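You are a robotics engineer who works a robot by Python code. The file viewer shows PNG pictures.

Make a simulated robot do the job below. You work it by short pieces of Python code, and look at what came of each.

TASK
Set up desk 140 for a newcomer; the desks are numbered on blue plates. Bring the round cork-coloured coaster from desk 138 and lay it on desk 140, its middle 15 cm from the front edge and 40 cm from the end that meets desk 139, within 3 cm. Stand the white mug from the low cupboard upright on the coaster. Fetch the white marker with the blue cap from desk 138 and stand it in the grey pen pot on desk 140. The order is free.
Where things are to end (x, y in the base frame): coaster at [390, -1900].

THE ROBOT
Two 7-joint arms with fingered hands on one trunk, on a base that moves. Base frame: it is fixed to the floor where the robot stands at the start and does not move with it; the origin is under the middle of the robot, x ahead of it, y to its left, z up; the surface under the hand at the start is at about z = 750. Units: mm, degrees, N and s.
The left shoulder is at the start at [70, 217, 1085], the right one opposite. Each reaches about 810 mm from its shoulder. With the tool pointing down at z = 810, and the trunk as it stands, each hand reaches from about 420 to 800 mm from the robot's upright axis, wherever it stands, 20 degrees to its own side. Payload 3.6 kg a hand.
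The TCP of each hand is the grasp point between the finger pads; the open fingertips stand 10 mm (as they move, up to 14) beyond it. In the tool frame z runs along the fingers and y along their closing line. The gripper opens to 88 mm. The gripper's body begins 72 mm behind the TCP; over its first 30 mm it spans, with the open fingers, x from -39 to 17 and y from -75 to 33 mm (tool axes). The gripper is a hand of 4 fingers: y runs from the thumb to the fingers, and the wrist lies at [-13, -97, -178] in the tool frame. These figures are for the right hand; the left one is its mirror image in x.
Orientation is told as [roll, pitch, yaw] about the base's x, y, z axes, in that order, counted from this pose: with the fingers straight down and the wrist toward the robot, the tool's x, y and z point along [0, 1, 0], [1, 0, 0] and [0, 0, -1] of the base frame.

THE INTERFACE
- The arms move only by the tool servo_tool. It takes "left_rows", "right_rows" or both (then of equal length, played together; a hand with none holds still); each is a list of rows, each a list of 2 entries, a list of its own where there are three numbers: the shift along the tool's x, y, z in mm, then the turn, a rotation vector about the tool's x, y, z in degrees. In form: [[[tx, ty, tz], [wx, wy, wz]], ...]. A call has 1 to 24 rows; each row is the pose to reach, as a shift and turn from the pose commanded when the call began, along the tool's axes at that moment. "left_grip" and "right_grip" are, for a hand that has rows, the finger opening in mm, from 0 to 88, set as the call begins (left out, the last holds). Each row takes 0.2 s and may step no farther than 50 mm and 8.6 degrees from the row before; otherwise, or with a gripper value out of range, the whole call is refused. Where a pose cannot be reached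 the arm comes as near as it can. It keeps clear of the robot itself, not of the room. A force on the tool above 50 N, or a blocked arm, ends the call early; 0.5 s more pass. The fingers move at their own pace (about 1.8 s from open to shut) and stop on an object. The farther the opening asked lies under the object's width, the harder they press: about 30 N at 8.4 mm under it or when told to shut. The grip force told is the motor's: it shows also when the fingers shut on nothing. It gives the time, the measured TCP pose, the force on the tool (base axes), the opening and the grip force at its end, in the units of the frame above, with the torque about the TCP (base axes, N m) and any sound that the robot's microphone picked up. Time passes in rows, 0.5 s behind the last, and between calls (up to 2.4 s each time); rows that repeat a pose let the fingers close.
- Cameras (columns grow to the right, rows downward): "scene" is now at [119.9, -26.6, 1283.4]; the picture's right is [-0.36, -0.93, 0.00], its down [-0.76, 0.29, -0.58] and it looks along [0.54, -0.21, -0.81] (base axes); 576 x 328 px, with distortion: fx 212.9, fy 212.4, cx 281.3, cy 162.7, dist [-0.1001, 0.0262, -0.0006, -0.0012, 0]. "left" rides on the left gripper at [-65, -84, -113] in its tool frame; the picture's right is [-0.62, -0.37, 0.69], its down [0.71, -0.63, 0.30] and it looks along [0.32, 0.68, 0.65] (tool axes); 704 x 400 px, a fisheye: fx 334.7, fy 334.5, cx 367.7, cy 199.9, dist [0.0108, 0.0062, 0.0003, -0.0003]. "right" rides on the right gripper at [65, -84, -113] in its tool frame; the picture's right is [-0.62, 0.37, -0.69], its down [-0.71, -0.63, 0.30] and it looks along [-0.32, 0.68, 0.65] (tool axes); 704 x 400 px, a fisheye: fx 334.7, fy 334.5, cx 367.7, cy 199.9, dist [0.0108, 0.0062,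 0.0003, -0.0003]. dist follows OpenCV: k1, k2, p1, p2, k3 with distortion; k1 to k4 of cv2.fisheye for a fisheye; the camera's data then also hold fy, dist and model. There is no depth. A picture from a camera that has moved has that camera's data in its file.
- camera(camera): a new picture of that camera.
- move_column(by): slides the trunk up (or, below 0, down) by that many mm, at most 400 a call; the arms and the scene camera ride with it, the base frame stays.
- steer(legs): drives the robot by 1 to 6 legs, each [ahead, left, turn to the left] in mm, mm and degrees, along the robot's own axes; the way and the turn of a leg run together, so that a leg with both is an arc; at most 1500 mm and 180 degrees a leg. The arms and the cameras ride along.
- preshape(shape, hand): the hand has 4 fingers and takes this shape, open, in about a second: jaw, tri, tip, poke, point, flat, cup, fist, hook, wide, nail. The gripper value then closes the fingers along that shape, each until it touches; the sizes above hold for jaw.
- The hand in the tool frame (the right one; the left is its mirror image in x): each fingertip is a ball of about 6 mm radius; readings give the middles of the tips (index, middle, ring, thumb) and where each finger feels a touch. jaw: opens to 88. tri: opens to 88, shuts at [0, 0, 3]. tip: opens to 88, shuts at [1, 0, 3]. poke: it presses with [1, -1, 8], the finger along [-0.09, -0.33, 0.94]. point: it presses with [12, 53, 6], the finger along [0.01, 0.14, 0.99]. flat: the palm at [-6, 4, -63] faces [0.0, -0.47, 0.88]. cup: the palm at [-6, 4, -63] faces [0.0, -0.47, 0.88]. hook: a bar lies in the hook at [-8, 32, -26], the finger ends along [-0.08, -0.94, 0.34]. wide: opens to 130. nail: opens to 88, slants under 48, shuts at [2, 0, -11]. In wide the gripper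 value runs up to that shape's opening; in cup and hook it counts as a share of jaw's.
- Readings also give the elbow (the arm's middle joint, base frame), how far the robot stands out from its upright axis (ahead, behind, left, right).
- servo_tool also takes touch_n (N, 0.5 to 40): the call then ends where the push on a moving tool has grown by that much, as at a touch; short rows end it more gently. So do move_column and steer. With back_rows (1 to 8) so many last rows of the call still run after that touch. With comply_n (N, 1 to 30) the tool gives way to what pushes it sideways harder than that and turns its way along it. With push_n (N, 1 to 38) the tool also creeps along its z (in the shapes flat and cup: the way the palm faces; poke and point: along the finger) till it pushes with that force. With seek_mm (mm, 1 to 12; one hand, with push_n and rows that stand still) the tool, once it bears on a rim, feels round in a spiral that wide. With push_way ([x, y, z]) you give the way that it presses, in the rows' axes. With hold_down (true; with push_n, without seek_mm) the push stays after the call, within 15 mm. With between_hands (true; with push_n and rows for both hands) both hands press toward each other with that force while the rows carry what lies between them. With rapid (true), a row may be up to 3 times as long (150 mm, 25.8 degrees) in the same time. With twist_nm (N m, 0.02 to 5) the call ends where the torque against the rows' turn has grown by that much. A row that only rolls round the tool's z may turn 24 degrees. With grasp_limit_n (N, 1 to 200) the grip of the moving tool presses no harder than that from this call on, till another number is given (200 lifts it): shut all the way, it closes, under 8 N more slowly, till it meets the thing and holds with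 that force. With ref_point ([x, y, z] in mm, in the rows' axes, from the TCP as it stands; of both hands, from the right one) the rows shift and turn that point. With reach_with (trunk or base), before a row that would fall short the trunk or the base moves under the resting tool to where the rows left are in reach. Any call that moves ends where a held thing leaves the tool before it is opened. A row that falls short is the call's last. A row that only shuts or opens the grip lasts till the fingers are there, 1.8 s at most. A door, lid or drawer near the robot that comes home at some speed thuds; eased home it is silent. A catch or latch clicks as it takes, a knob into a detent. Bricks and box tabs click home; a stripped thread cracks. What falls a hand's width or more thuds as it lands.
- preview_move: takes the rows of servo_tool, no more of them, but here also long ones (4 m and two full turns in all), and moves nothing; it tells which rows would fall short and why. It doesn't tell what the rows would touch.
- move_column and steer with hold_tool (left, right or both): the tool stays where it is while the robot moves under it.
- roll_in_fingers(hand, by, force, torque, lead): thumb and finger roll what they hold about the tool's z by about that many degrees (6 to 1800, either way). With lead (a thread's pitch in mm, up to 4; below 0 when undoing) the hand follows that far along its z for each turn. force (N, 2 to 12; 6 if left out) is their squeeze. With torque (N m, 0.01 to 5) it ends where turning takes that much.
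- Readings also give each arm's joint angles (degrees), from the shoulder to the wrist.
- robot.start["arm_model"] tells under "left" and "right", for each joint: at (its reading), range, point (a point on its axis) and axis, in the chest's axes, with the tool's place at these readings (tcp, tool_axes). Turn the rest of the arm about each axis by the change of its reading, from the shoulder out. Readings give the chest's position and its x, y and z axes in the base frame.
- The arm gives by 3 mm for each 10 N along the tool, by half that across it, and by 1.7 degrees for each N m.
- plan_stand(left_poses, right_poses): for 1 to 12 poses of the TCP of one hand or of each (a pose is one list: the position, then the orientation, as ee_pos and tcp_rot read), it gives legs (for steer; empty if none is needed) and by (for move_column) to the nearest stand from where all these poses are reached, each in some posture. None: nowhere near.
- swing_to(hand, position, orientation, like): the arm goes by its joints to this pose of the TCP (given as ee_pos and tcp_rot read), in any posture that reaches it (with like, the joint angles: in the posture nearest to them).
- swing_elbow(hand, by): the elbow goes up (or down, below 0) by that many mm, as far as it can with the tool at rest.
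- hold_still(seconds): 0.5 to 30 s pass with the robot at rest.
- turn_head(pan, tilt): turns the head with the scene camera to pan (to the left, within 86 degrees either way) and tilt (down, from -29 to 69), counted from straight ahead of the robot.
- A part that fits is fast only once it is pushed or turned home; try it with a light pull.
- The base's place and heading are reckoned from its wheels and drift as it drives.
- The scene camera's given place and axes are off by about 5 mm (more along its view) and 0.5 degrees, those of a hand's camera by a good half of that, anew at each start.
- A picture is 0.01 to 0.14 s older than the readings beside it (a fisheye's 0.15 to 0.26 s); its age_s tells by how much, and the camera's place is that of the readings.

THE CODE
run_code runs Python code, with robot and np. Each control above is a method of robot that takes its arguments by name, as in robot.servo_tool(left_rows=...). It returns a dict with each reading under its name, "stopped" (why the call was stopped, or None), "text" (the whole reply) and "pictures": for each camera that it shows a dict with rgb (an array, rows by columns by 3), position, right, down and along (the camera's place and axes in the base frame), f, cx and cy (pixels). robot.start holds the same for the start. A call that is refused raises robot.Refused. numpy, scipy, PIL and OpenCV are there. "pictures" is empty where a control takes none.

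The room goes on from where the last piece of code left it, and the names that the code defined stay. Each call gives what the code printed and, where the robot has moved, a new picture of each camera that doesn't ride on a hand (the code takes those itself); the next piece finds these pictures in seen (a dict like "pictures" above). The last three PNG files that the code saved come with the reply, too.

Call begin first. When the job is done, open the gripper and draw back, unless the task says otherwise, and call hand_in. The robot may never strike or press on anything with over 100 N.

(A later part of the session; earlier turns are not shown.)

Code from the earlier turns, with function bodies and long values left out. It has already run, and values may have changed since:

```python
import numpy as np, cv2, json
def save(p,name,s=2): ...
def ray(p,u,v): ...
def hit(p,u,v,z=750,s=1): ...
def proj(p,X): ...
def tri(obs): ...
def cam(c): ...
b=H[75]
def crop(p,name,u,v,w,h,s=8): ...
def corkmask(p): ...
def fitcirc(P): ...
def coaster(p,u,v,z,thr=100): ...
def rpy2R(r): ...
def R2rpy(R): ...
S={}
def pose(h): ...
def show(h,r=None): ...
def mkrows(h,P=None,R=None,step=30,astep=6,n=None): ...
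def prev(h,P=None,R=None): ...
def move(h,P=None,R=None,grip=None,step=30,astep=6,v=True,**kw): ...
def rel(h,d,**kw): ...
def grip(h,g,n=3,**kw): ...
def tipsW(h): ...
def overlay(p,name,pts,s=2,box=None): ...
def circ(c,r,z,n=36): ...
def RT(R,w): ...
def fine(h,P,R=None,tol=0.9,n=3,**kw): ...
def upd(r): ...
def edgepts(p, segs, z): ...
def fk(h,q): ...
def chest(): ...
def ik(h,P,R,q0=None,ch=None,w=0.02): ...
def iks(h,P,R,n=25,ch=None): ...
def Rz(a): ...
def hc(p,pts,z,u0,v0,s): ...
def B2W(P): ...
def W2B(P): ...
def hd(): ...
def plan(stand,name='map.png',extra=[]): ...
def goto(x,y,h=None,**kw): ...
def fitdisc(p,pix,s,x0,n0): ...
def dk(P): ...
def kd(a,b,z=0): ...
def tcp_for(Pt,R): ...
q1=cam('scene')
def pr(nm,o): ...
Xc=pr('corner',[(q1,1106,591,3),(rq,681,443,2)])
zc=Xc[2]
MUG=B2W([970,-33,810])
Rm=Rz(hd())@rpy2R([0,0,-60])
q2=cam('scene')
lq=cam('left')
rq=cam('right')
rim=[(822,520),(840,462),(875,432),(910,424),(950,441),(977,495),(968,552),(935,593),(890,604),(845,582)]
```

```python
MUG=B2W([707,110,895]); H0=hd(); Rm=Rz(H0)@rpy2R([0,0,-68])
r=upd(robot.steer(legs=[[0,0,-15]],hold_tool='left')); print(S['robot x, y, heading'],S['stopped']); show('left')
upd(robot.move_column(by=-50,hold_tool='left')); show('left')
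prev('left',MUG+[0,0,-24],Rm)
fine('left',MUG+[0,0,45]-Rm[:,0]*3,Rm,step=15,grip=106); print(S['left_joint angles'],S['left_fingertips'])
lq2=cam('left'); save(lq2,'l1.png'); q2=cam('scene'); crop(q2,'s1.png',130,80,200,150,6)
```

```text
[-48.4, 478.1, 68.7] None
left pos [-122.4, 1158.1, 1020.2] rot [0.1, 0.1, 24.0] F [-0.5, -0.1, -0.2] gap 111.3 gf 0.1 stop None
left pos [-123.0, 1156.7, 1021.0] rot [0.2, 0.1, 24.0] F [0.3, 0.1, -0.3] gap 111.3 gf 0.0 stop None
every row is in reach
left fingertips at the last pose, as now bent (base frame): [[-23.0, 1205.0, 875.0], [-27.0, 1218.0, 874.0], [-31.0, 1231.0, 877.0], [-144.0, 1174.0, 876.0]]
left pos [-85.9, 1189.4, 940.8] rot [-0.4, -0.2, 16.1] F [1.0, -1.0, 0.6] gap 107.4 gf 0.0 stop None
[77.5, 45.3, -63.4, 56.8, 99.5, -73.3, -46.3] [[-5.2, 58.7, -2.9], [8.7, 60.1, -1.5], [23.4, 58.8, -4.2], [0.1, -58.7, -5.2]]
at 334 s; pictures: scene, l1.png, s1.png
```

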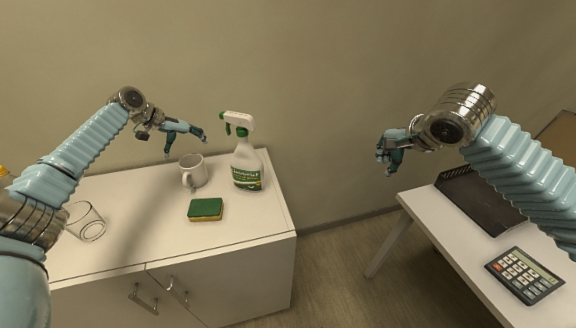

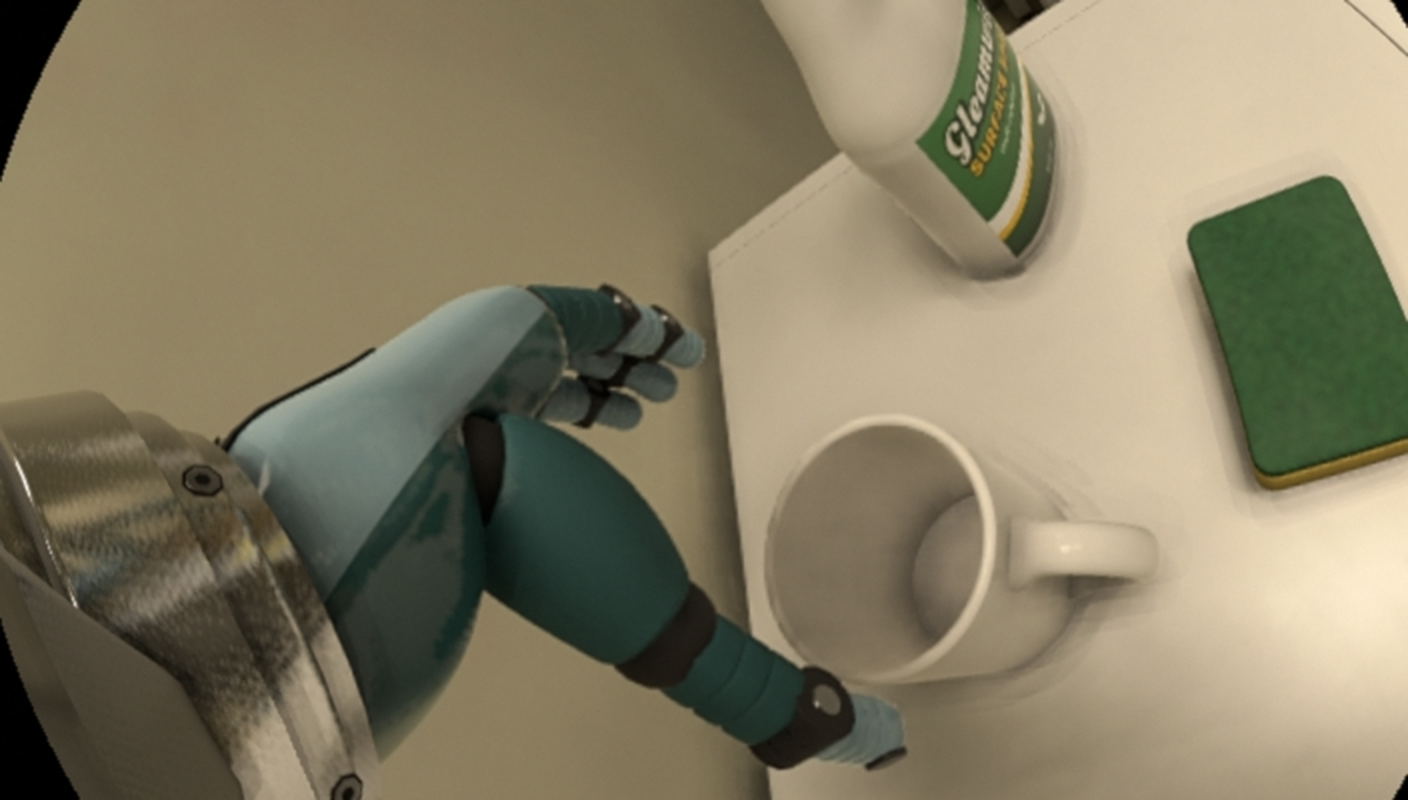

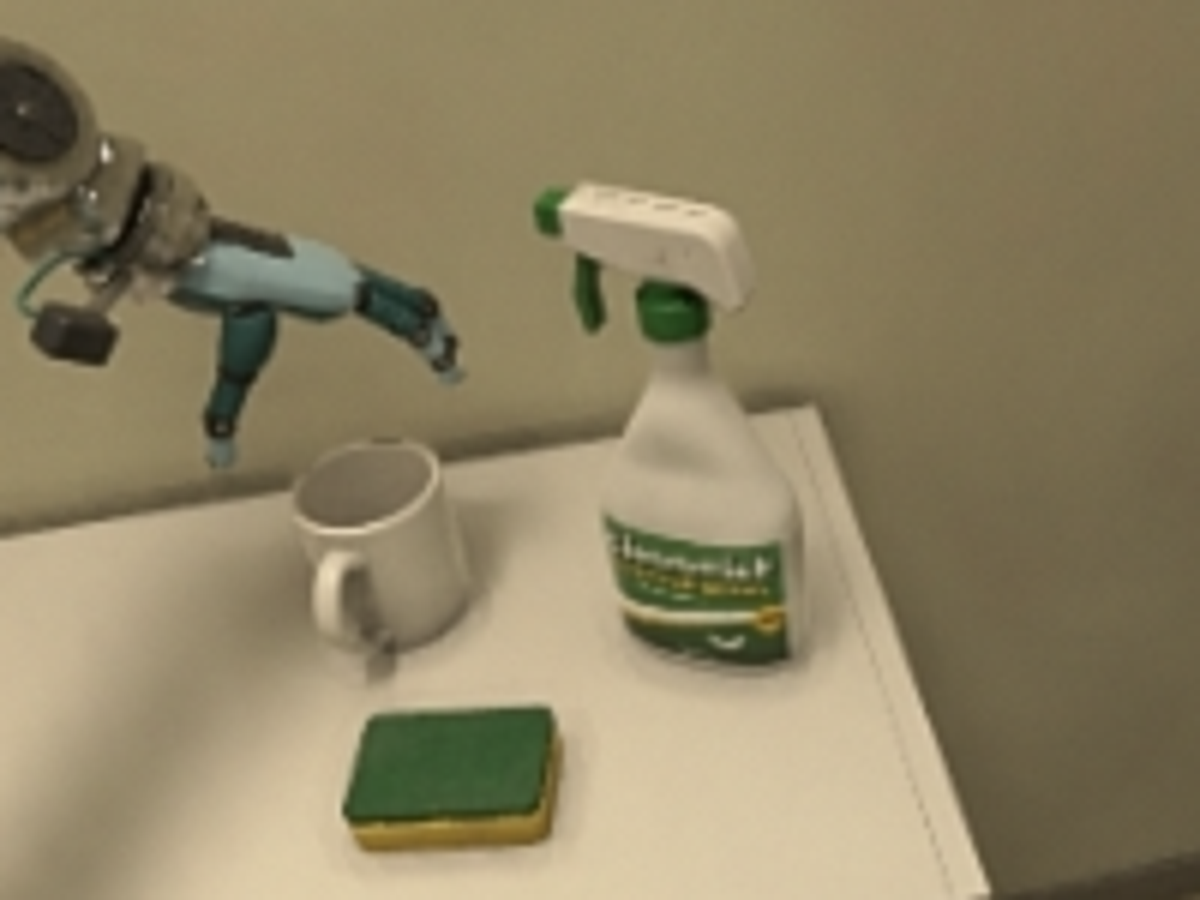

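```python
rim2=[(765,560),(780,495),(820,441),(885,414),(940,428),(983,480),(997,540),(980,610),(940,660),(890,684),(785,640)]
best=None
for z in (885,890,895,900):
    c,rad=fitcirc(np.array([hit(lq,u,v,z,2) for u,v in rim])); c2,rad2=fitcirc(np.array([hit(lq2,u,v,z,2) for u,v in rim2])); print(z,c,round(rad,1),c2,round(rad2,1))
c2,rad2=fitcirc(np.array([hit(lq2,u,v,893,2) for u,v in rim2])); MUG=np.r_[c2,893]
fine('left',MUG+[0,0,15]-Rm[:,0]*3,Rm,step=10)
move('left',MUG+[0,0,-24]-Rm[:,0]*3,Rm,step=4,touch_n=3)
lq3=cam('left'); save(lq3,'l1.png'); q2=cam('scene'); crop(q2,'s1.png',130,80,200,150,6)
```

```text
885 [ -82.3 1197.8] 40.1 [ -81.  1197.3] 41.9
890 [ -84.2 1195.1] 39.3 [ -83.1 1194.5] 40.7
895 [ -86.  1192.4] 38.5 [ -85.1 1191.8] 39.4
900 [ -87.8 1189.8] 37.7 [ -87.2 1189.1] 38.2
left pos [-84.2, 1191.0, 907.9] rot [0.4, -0.2, 16.1] F [-0.3, -0.1, -0.6] gap 107.4 gf 0.0 stop None
left pos [-83.7, 1189.7, 869.5] rot [0.2, 0.0, 15.9] F [0.2, 0.6, 0.4] gap 107.4 gf 0.0 stop None
at 338 s; pictures: scene, l1.png, s1.png
```

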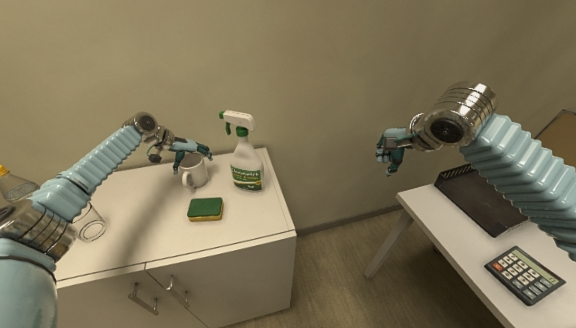

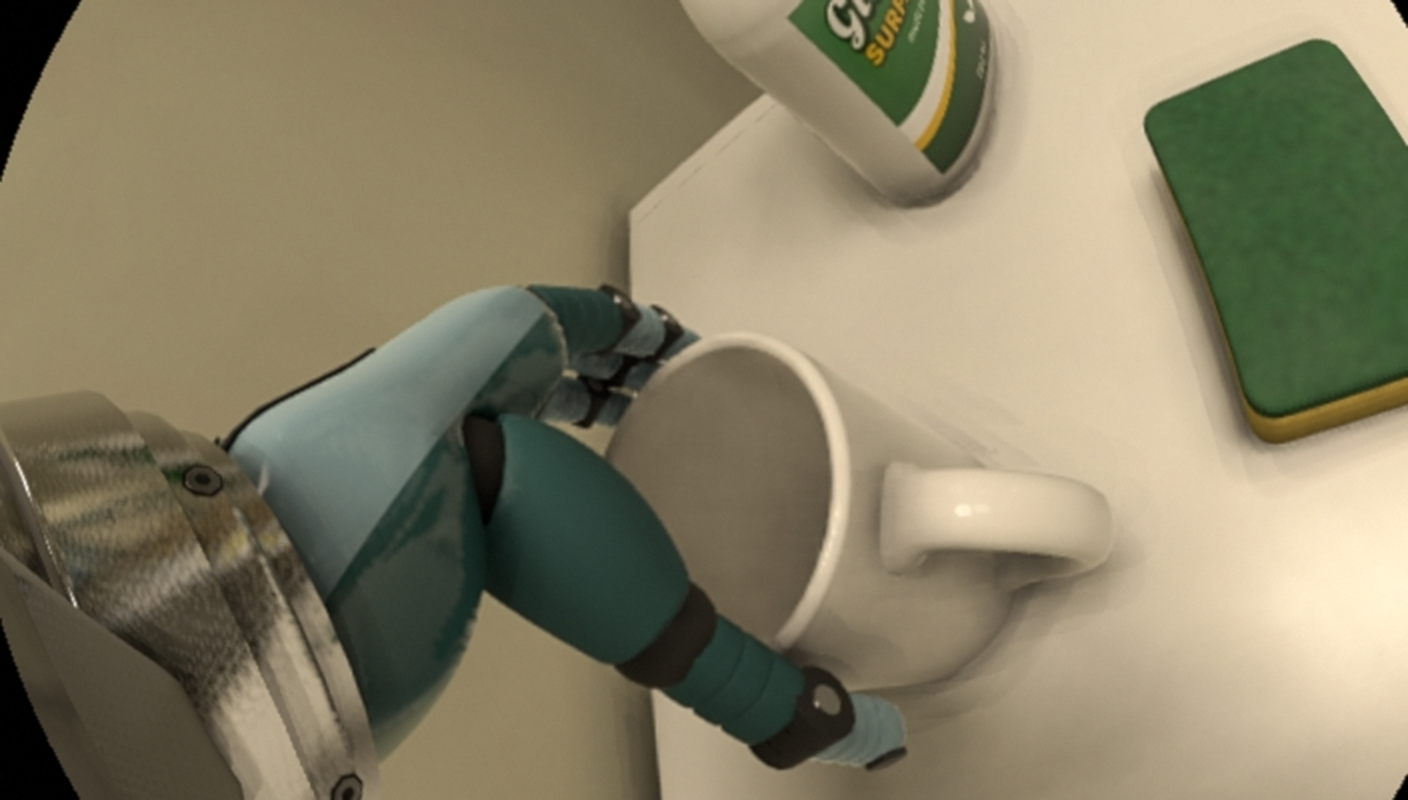

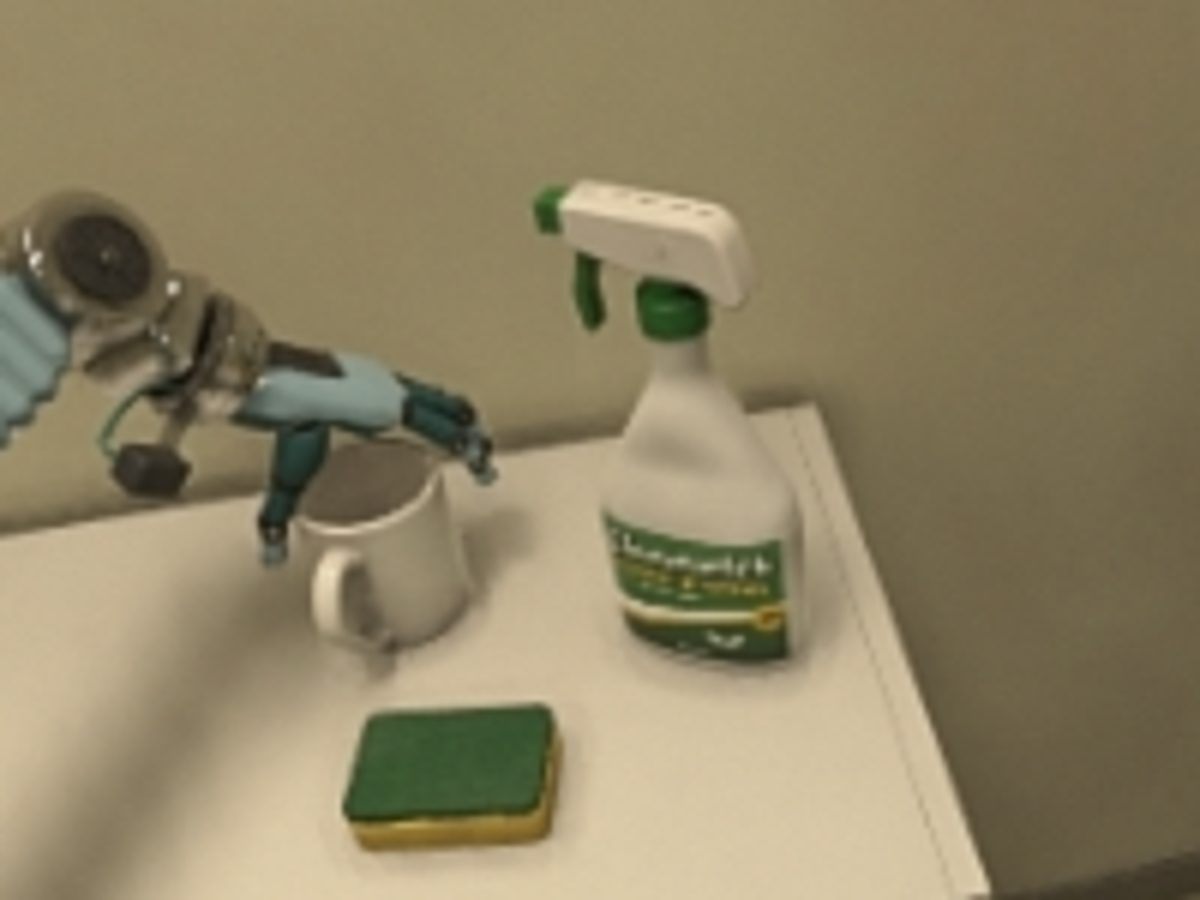

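```python
grip('left',88,n=3); print(S.get('left_touch'))
grip('left',55,n=8,grasp_limit_n=22); print(S.get('left_touch'),S['left_torque'])
lq3=cam('left'); save(lq3,'l1.png'); q2=cam('scene'); crop(q2,'s1.png',130,80,200,150,6)
```

```text
left pos [-84.0, 1190.4, 871.5] rot [0.2, -0.1, 15.9] F [-1.8, -0.7, 3.2] gap 87.9 gf 9.8 stop None
[[-5.7, 46.9, 3.1], [9.5, 47.4, 3.1], [22.8, 45.0, -0.4], [-0.2, -50.2, 0.0]]
[[-6.3, 36.7, -24.3], None, None, [-0.2, -41.9, -24.1]]
left pos [-83.8, 1189.3, 872.5] rot [0.2, 0.0, 15.9] F [-1.6, -0.8, 3.0] gap 72.7 gf 22.7 stop None
[[-6.3, 46.9, 3.1], [9.5, 41.4, 4.1], [22.8, 45.0, -0.4], [-0.1, -45.0, 0.9]]
[[-5.6, 37.2, -24.4], [7.7, 37.9, 4.2], None, [0.2, -38.9, -24.4]] [0.01, 0.02, -0.03]
at 342 s; pictures: scene, l1.png, s1.png
```

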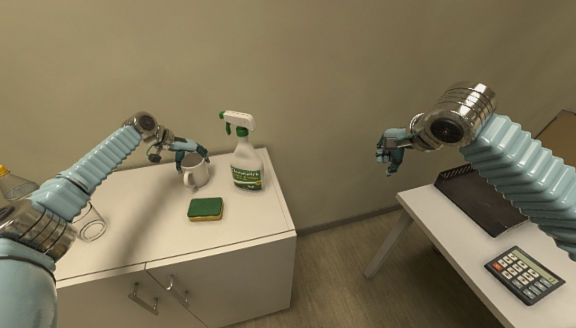

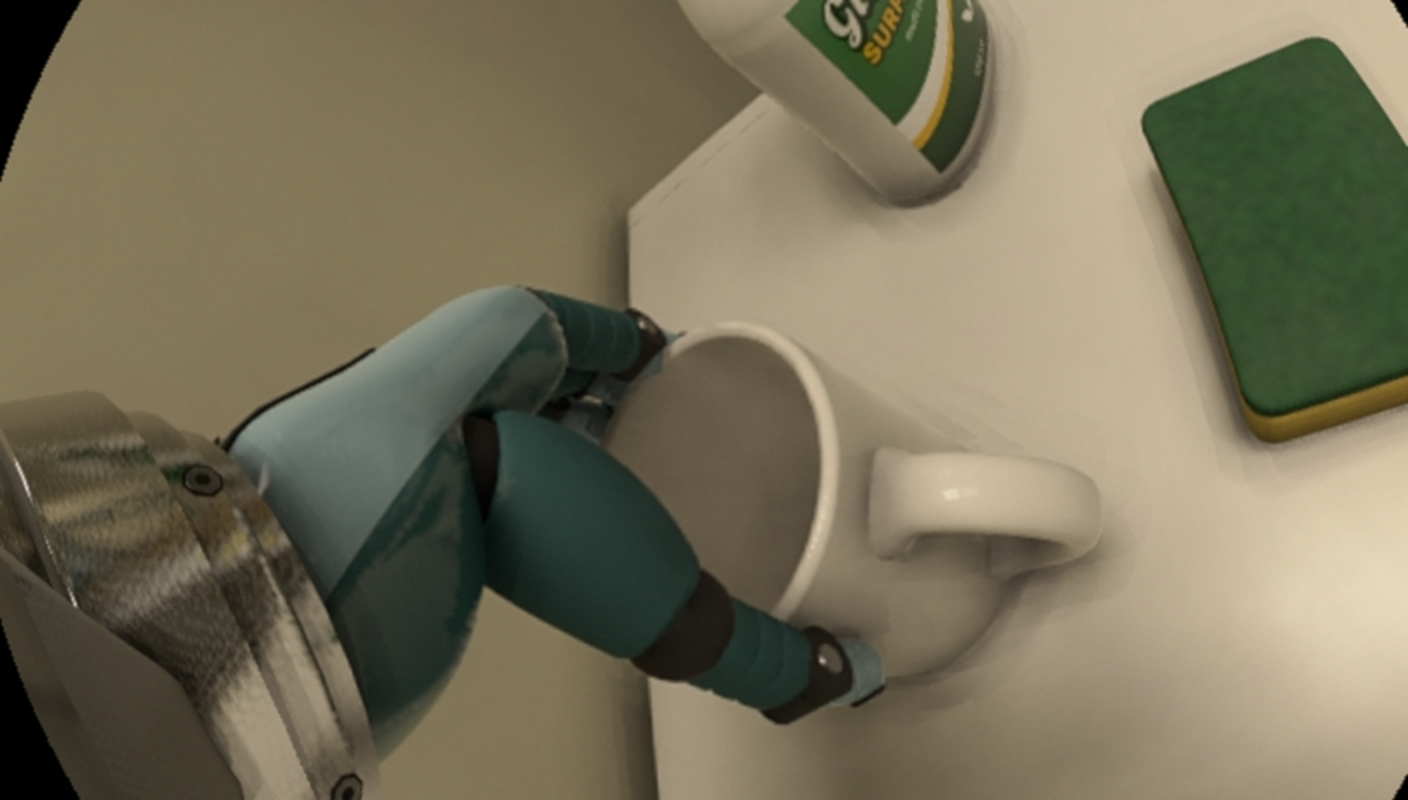

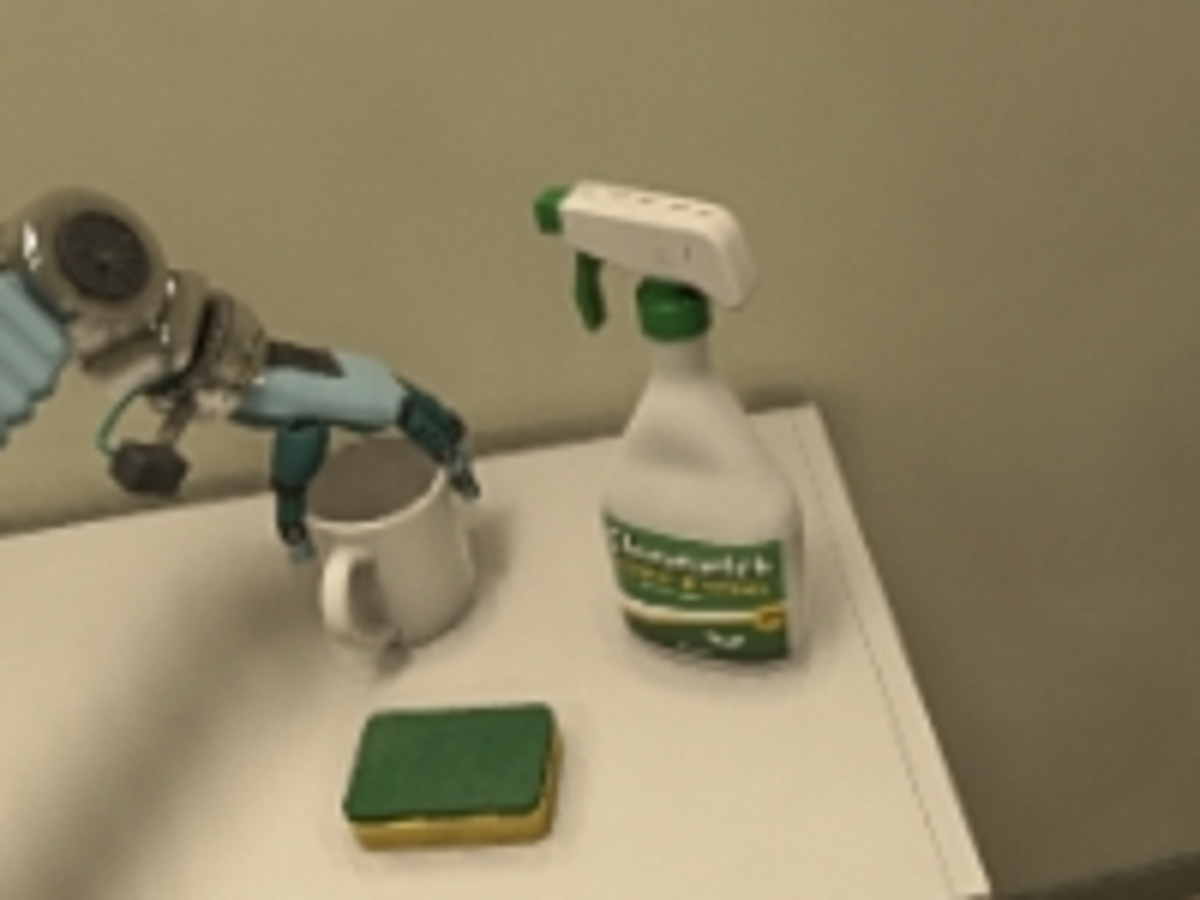

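```python
rel('left',[0,0,16],step=2); print(S['left_fingertips'],S.get('left_touch'))
la=cam('left'); crop(la,'l0.png',280,130,300,270,4)
if not S['stopped']:
    for i in range(3):
        upd(robot.hold_still(seconds=10)); show('left'); print(S['left_fingertips'],S.get('left_touch'))
lb=cam('left'); crop(lb,'l1.png',280,130,300,270,4); q2=cam('scene'); crop(q2,'s1.png',130,80,200,150,6)
```

```text
left pos [-84.6, 1190.4, 883.9] rot [0.2, 0.0, 15.9] F [0.0, 0.1, -2.9] gap 77.5 gf 22.3 stop None
[[-5.4, 53.2, 1.2], [8.6, 42.8, 4.2], [22.8, 45.0, -0.4], [-0.1, -43.9, 2.7]] [[-5.6, 40.0, -21.8], [7.8, 39.2, 4.1], None, [-1.3, -37.2, -25.1]]
left pos [-84.5, 1190.7, 884.3] rot [0.1, 0.0, 15.9] F [0.3, -0.4, -3.6] gap 78.4 gf 21.7 stop None
[[-6.0, 49.0, 1.3], [7.8, 42.5, 4.9], [22.8, 45.0, -0.4], [-0.9, -44.6, 2.6]] [[-6.2, 40.3, -23.0], [7.6, 38.9, 3.7], None, [-0.9, -37.8, -24.4]]
left pos [-84.4, 1190.7, 884.3] rot [0.1, 0.0, 15.9] F [-0.5, 0.7, -1.9] gap 78.3 gf 22.3 stop None
[[-6.0, 49.0, 1.3], [7.8, 42.5, 4.9], [22.8, 45.0, -0.4], [0.5, -44.3, 2.3]] [[-5.4, 40.1, -22.3], [8.0, 39.3, 4.0], None, [-0.5, -37.7, -24.5]]
left pos [-84.5, 1190.7, 884.3] rot [0.1, 0.0, 15.9] F [-0.2, 1.1, -2.7] gap 78.3 gf 21.6 stop None
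[[-6.0, 49.0, 1.3], [7.8, 42.5, 4.9], [22.8, 45.0, -0.4], [0.5, -44.3, 2.3]] [[-6.1, 39.7, -22.8], [7.6, 39.0, 4.1], None, [-0.5, -37.6, -23.7]]
at 374 s; pictures: scene, l0.png, l1.png, s1.png
```

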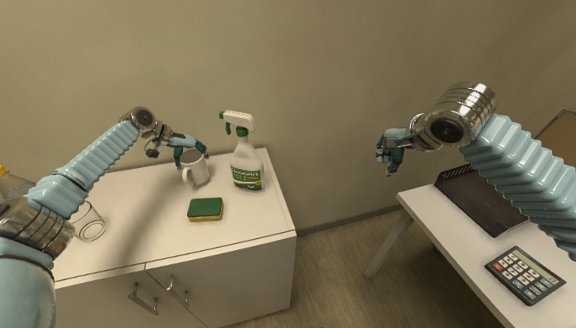

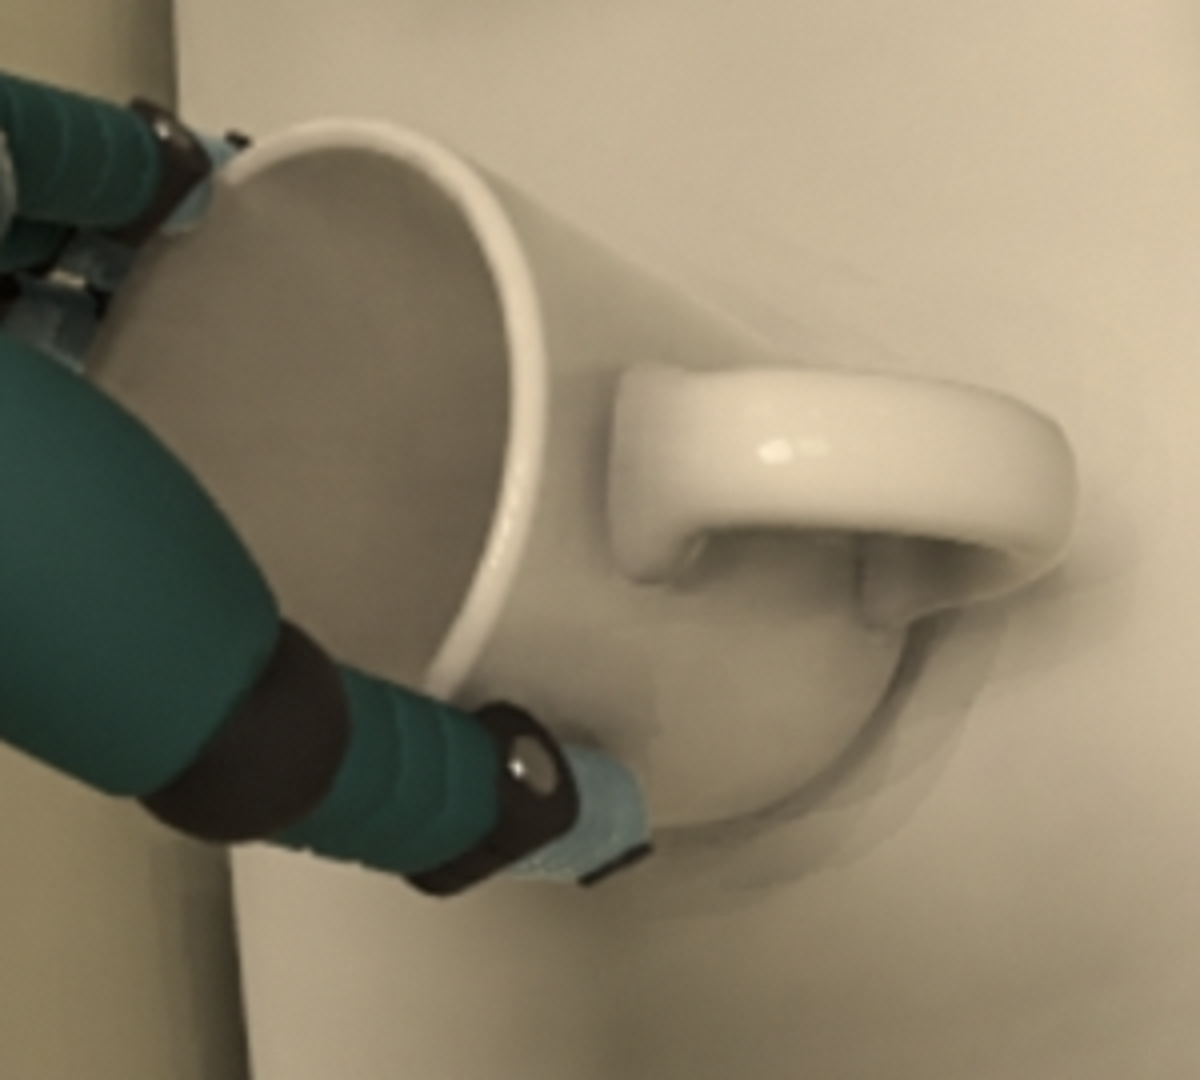

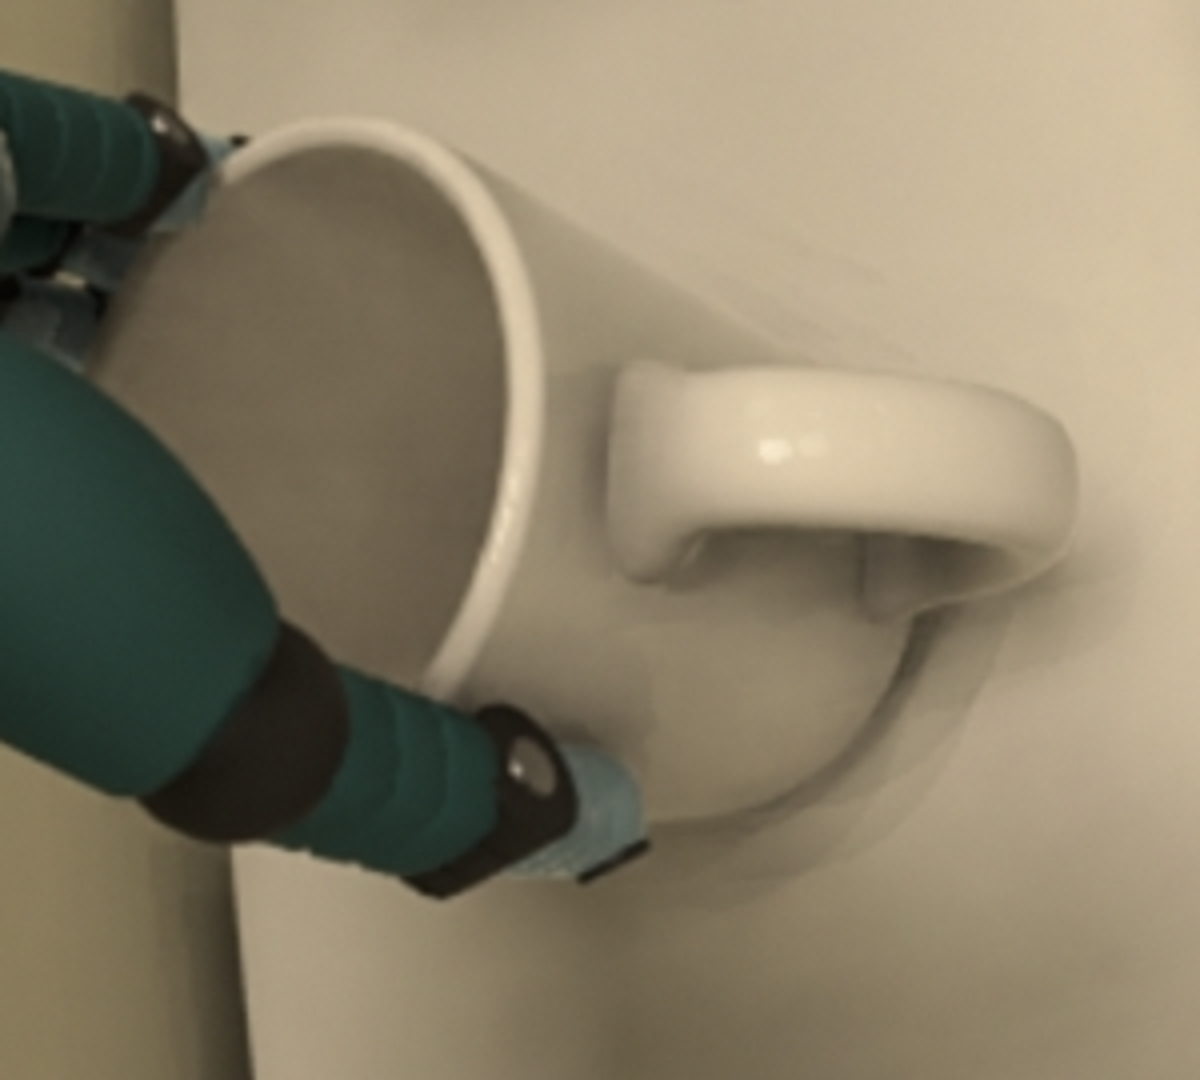

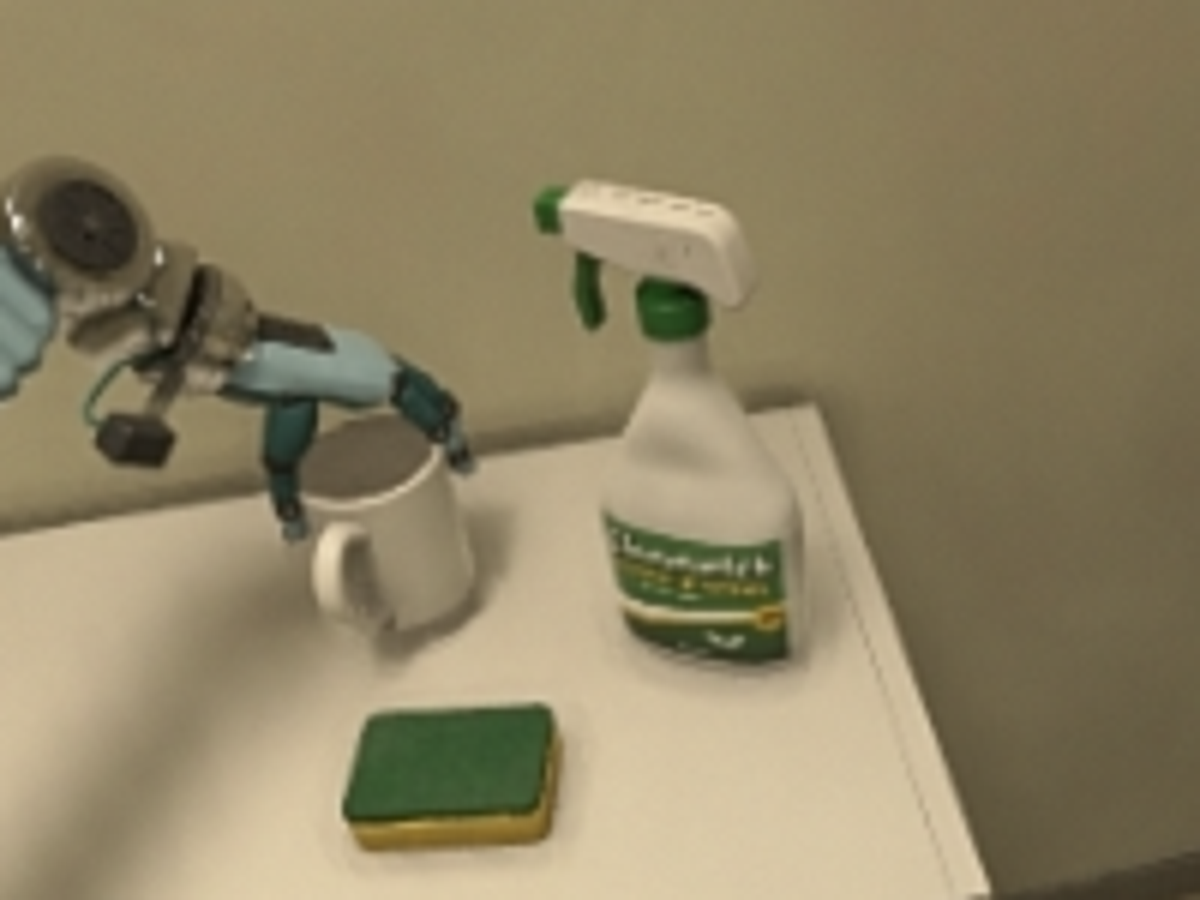

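```python
z=[0,0,0]
rows=[[[0,0,-14],z],[[0,0,0],z],[[0,0,-14],z],[[0,0,0],z],[[-12,0,0],z],[[0,0,0],z],[[0,-12,0],z],[[0,0,0],z],[[0,0,0],z]]
upd(robot.servo_tool(left_rows=rows)); show('left'); print(S['left_fingertips'],S.get('left_touch'))
lb=cam('left'); crop(lb,'l0.png',280,130,300,270,4)
t=S.get('left_touch')
if not S['stopped'] and t and t[3] and t[3][2]<-19:
    rel('left',[0,0,70],step=8)
    move('left',B2W([500,210,950]),Rz(hd())@rpy2R([0,0,-35]),step=12,astep=2.5); print(S['left_fingertips'],S.get('left_touch'))
    lb=cam('left'); crop(lb,'l1.png',280,130,300,270,4)
```

```text
left pos [-83.8, 1190.4, 885.6] rot [0.1, 0.0, 15.9] F [0.5, 0.6, -3.4] gap 78.3 gf 21.7 stop None
[[-6.0, 49.0, 1.3], [7.8, 42.5, 4.9], [22.8, 45.0, -0.4], [0.5, -44.3, 2.3]] [[-6.6, 39.8, -22.8], [7.9, 39.3, 4.0], None, [-0.5, -37.6, -23.9]]
left pos [-81.9, 1191.6, 954.9] rot [0.2, 0.0, 15.9] F [0.9, -0.2, -2.0] gap 78.3 gf 21.7 stop None
left pos [-62.4, 1017.1, 951.0] rot [-0.1, 0.1, 33.5] F [-0.3, 0.2, -2.2] gap 78.3 gf 21.9 stop None
[[-6.0, 49.0, 1.3], [7.8, 42.5, 4.9], [22.8, 45.0, -0.4], [0.5, -44.3, 2.3]] [[-6.1, 39.1, -22.7], [7.5, 37.9, 4.4], None, [-0.5, -38.3, -24.4]]
at 382 s; pictures: scene, l0.png, l1.png
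```

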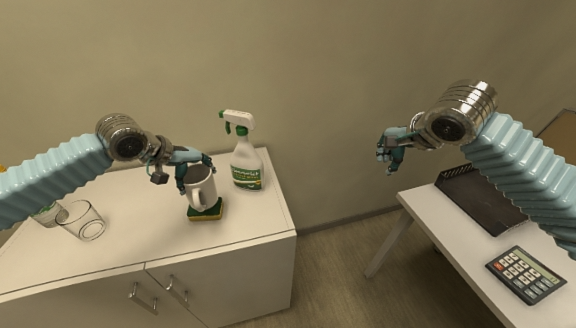

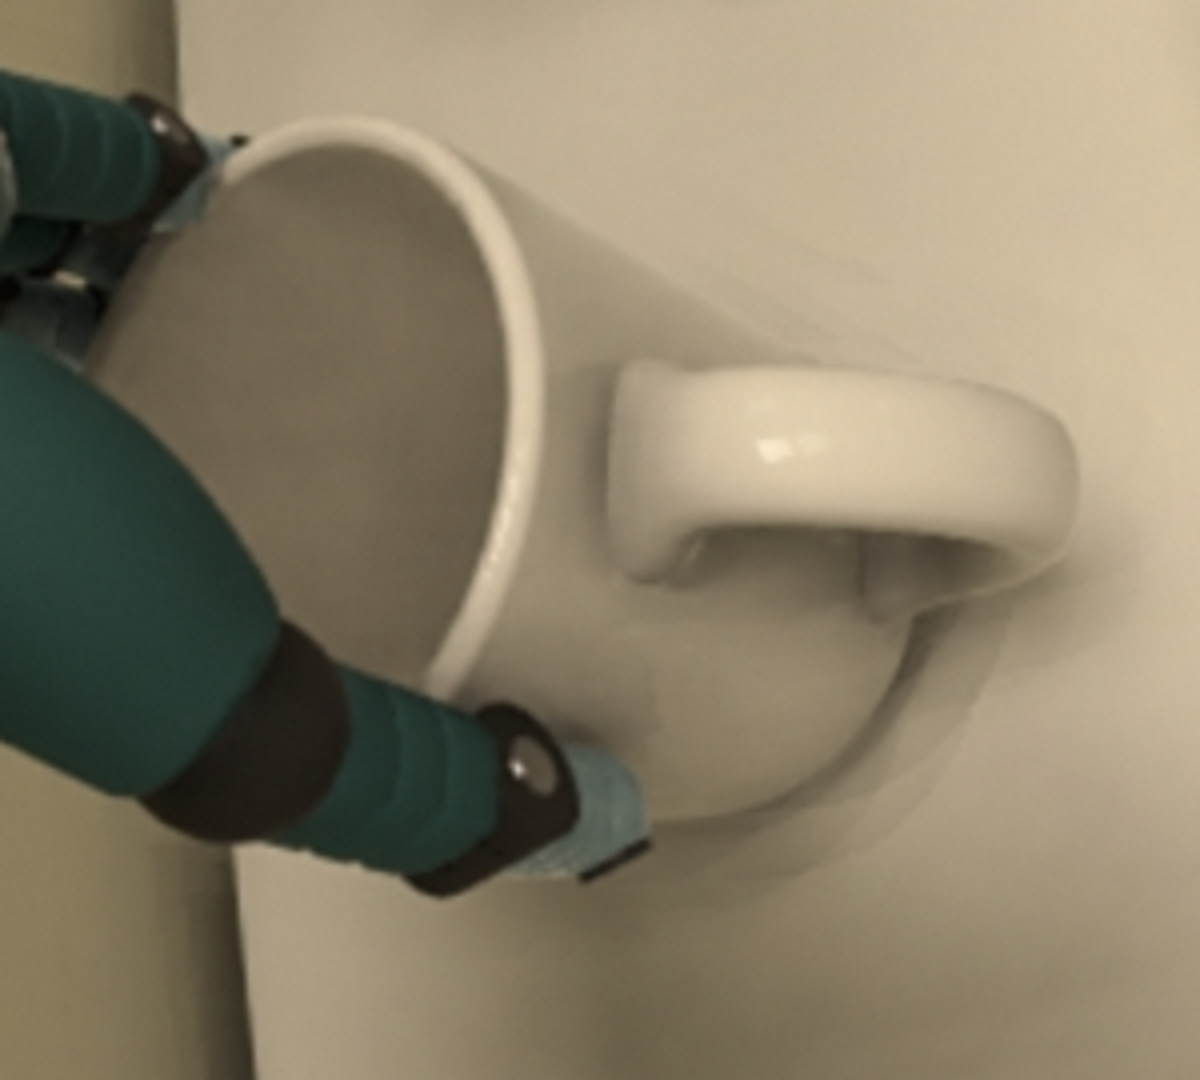

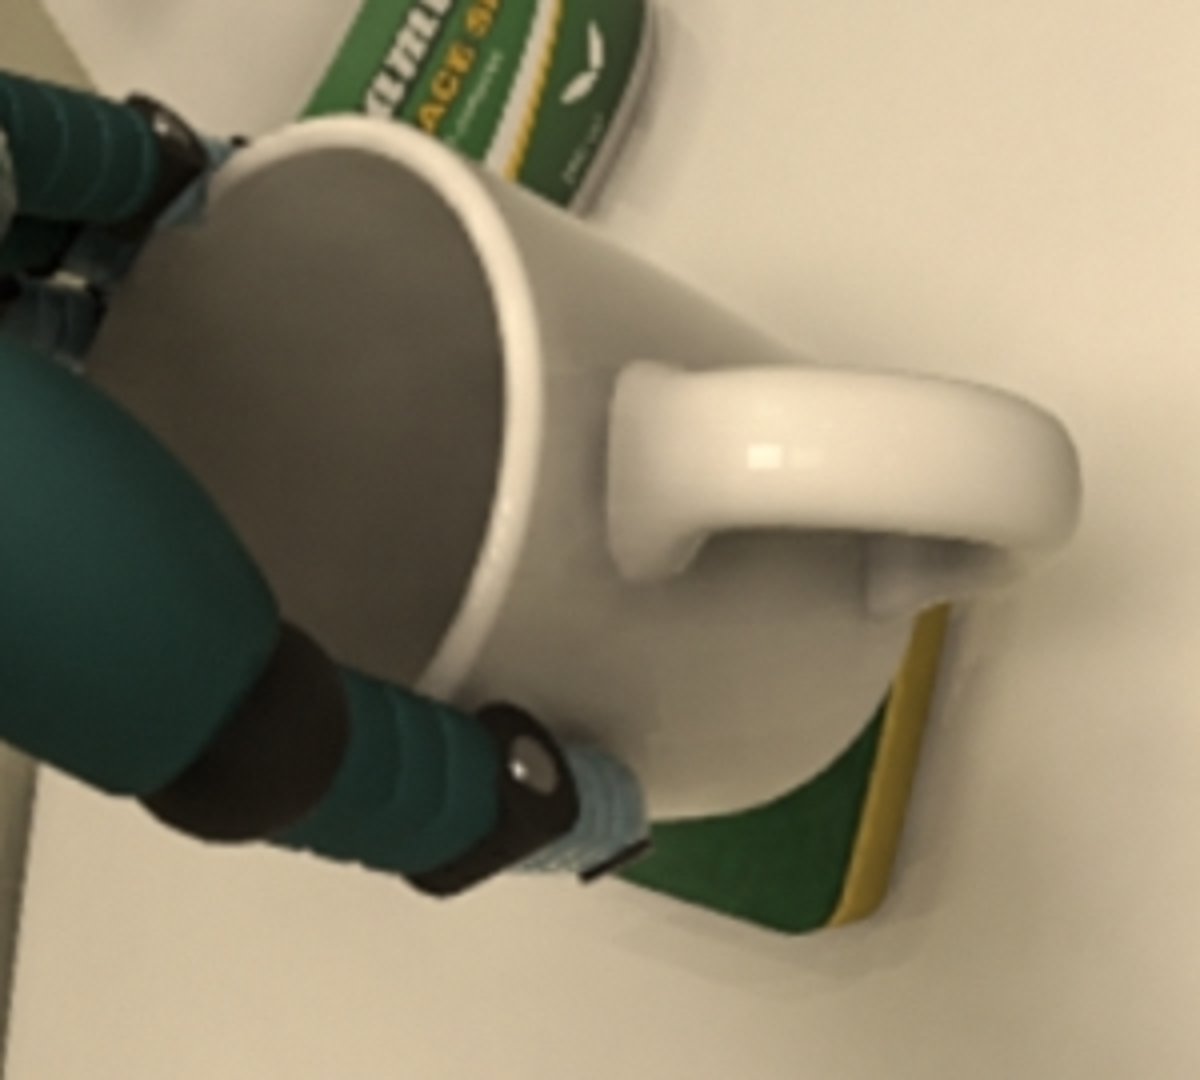

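```python
r=upd(robot.steer(legs=[[-450,0,0]])); print(S['robot x, y, heading'],S['stopped'])
move('right',B2W([440,-210,1040]),step=20)
r=upd(robot.steer(legs=[[0,0,-172]])); print(S['robot x, y, heading'],S['stopped']); print(S.get('left_touch'))
goto(-590,-1330,-95); show('left'); print(S.get('left_touch'))
upd(robot.turn_head(pan=50,tilt=50))
m3=cam('scene'); save(m3,'s1.png',3); lq=cam('left'); save(lq,'l1.png'); rq=cam('right'); save(rq,'r1.png')
```

```text
[-214.2, 51.2, 68.7] None
right pos [140.6, 385.3, 1039.3] rot [0.1, 0.1, 69.0] F [0.0, 0.7, 0.5] gap 30.2 gf 0.1 stop None
[-215.7, 50.8, -105.3] None
[[-5.5, 38.3, -14.7], [8.2, 37.1, 5.1], None, [-0.1, -38.3, -21.2]]
[-596.0, -1343.9, -95.7] None [564.0, 317.0, 544.0, 538.0]
left pos [-436.9, -1861.2, 951.1] rot [-0.1, 0.2, -131.0] F [-0.3, 0.2, -3.6] gap 76.8 gf 21.6 stop None
[[-5.4, 37.9, -12.2], [8.1, 37.2, 5.9], None, [0.2, -38.1, -20.3]]
at 430 s; pictures: scene, s1.png, l1.png, r1.png
```

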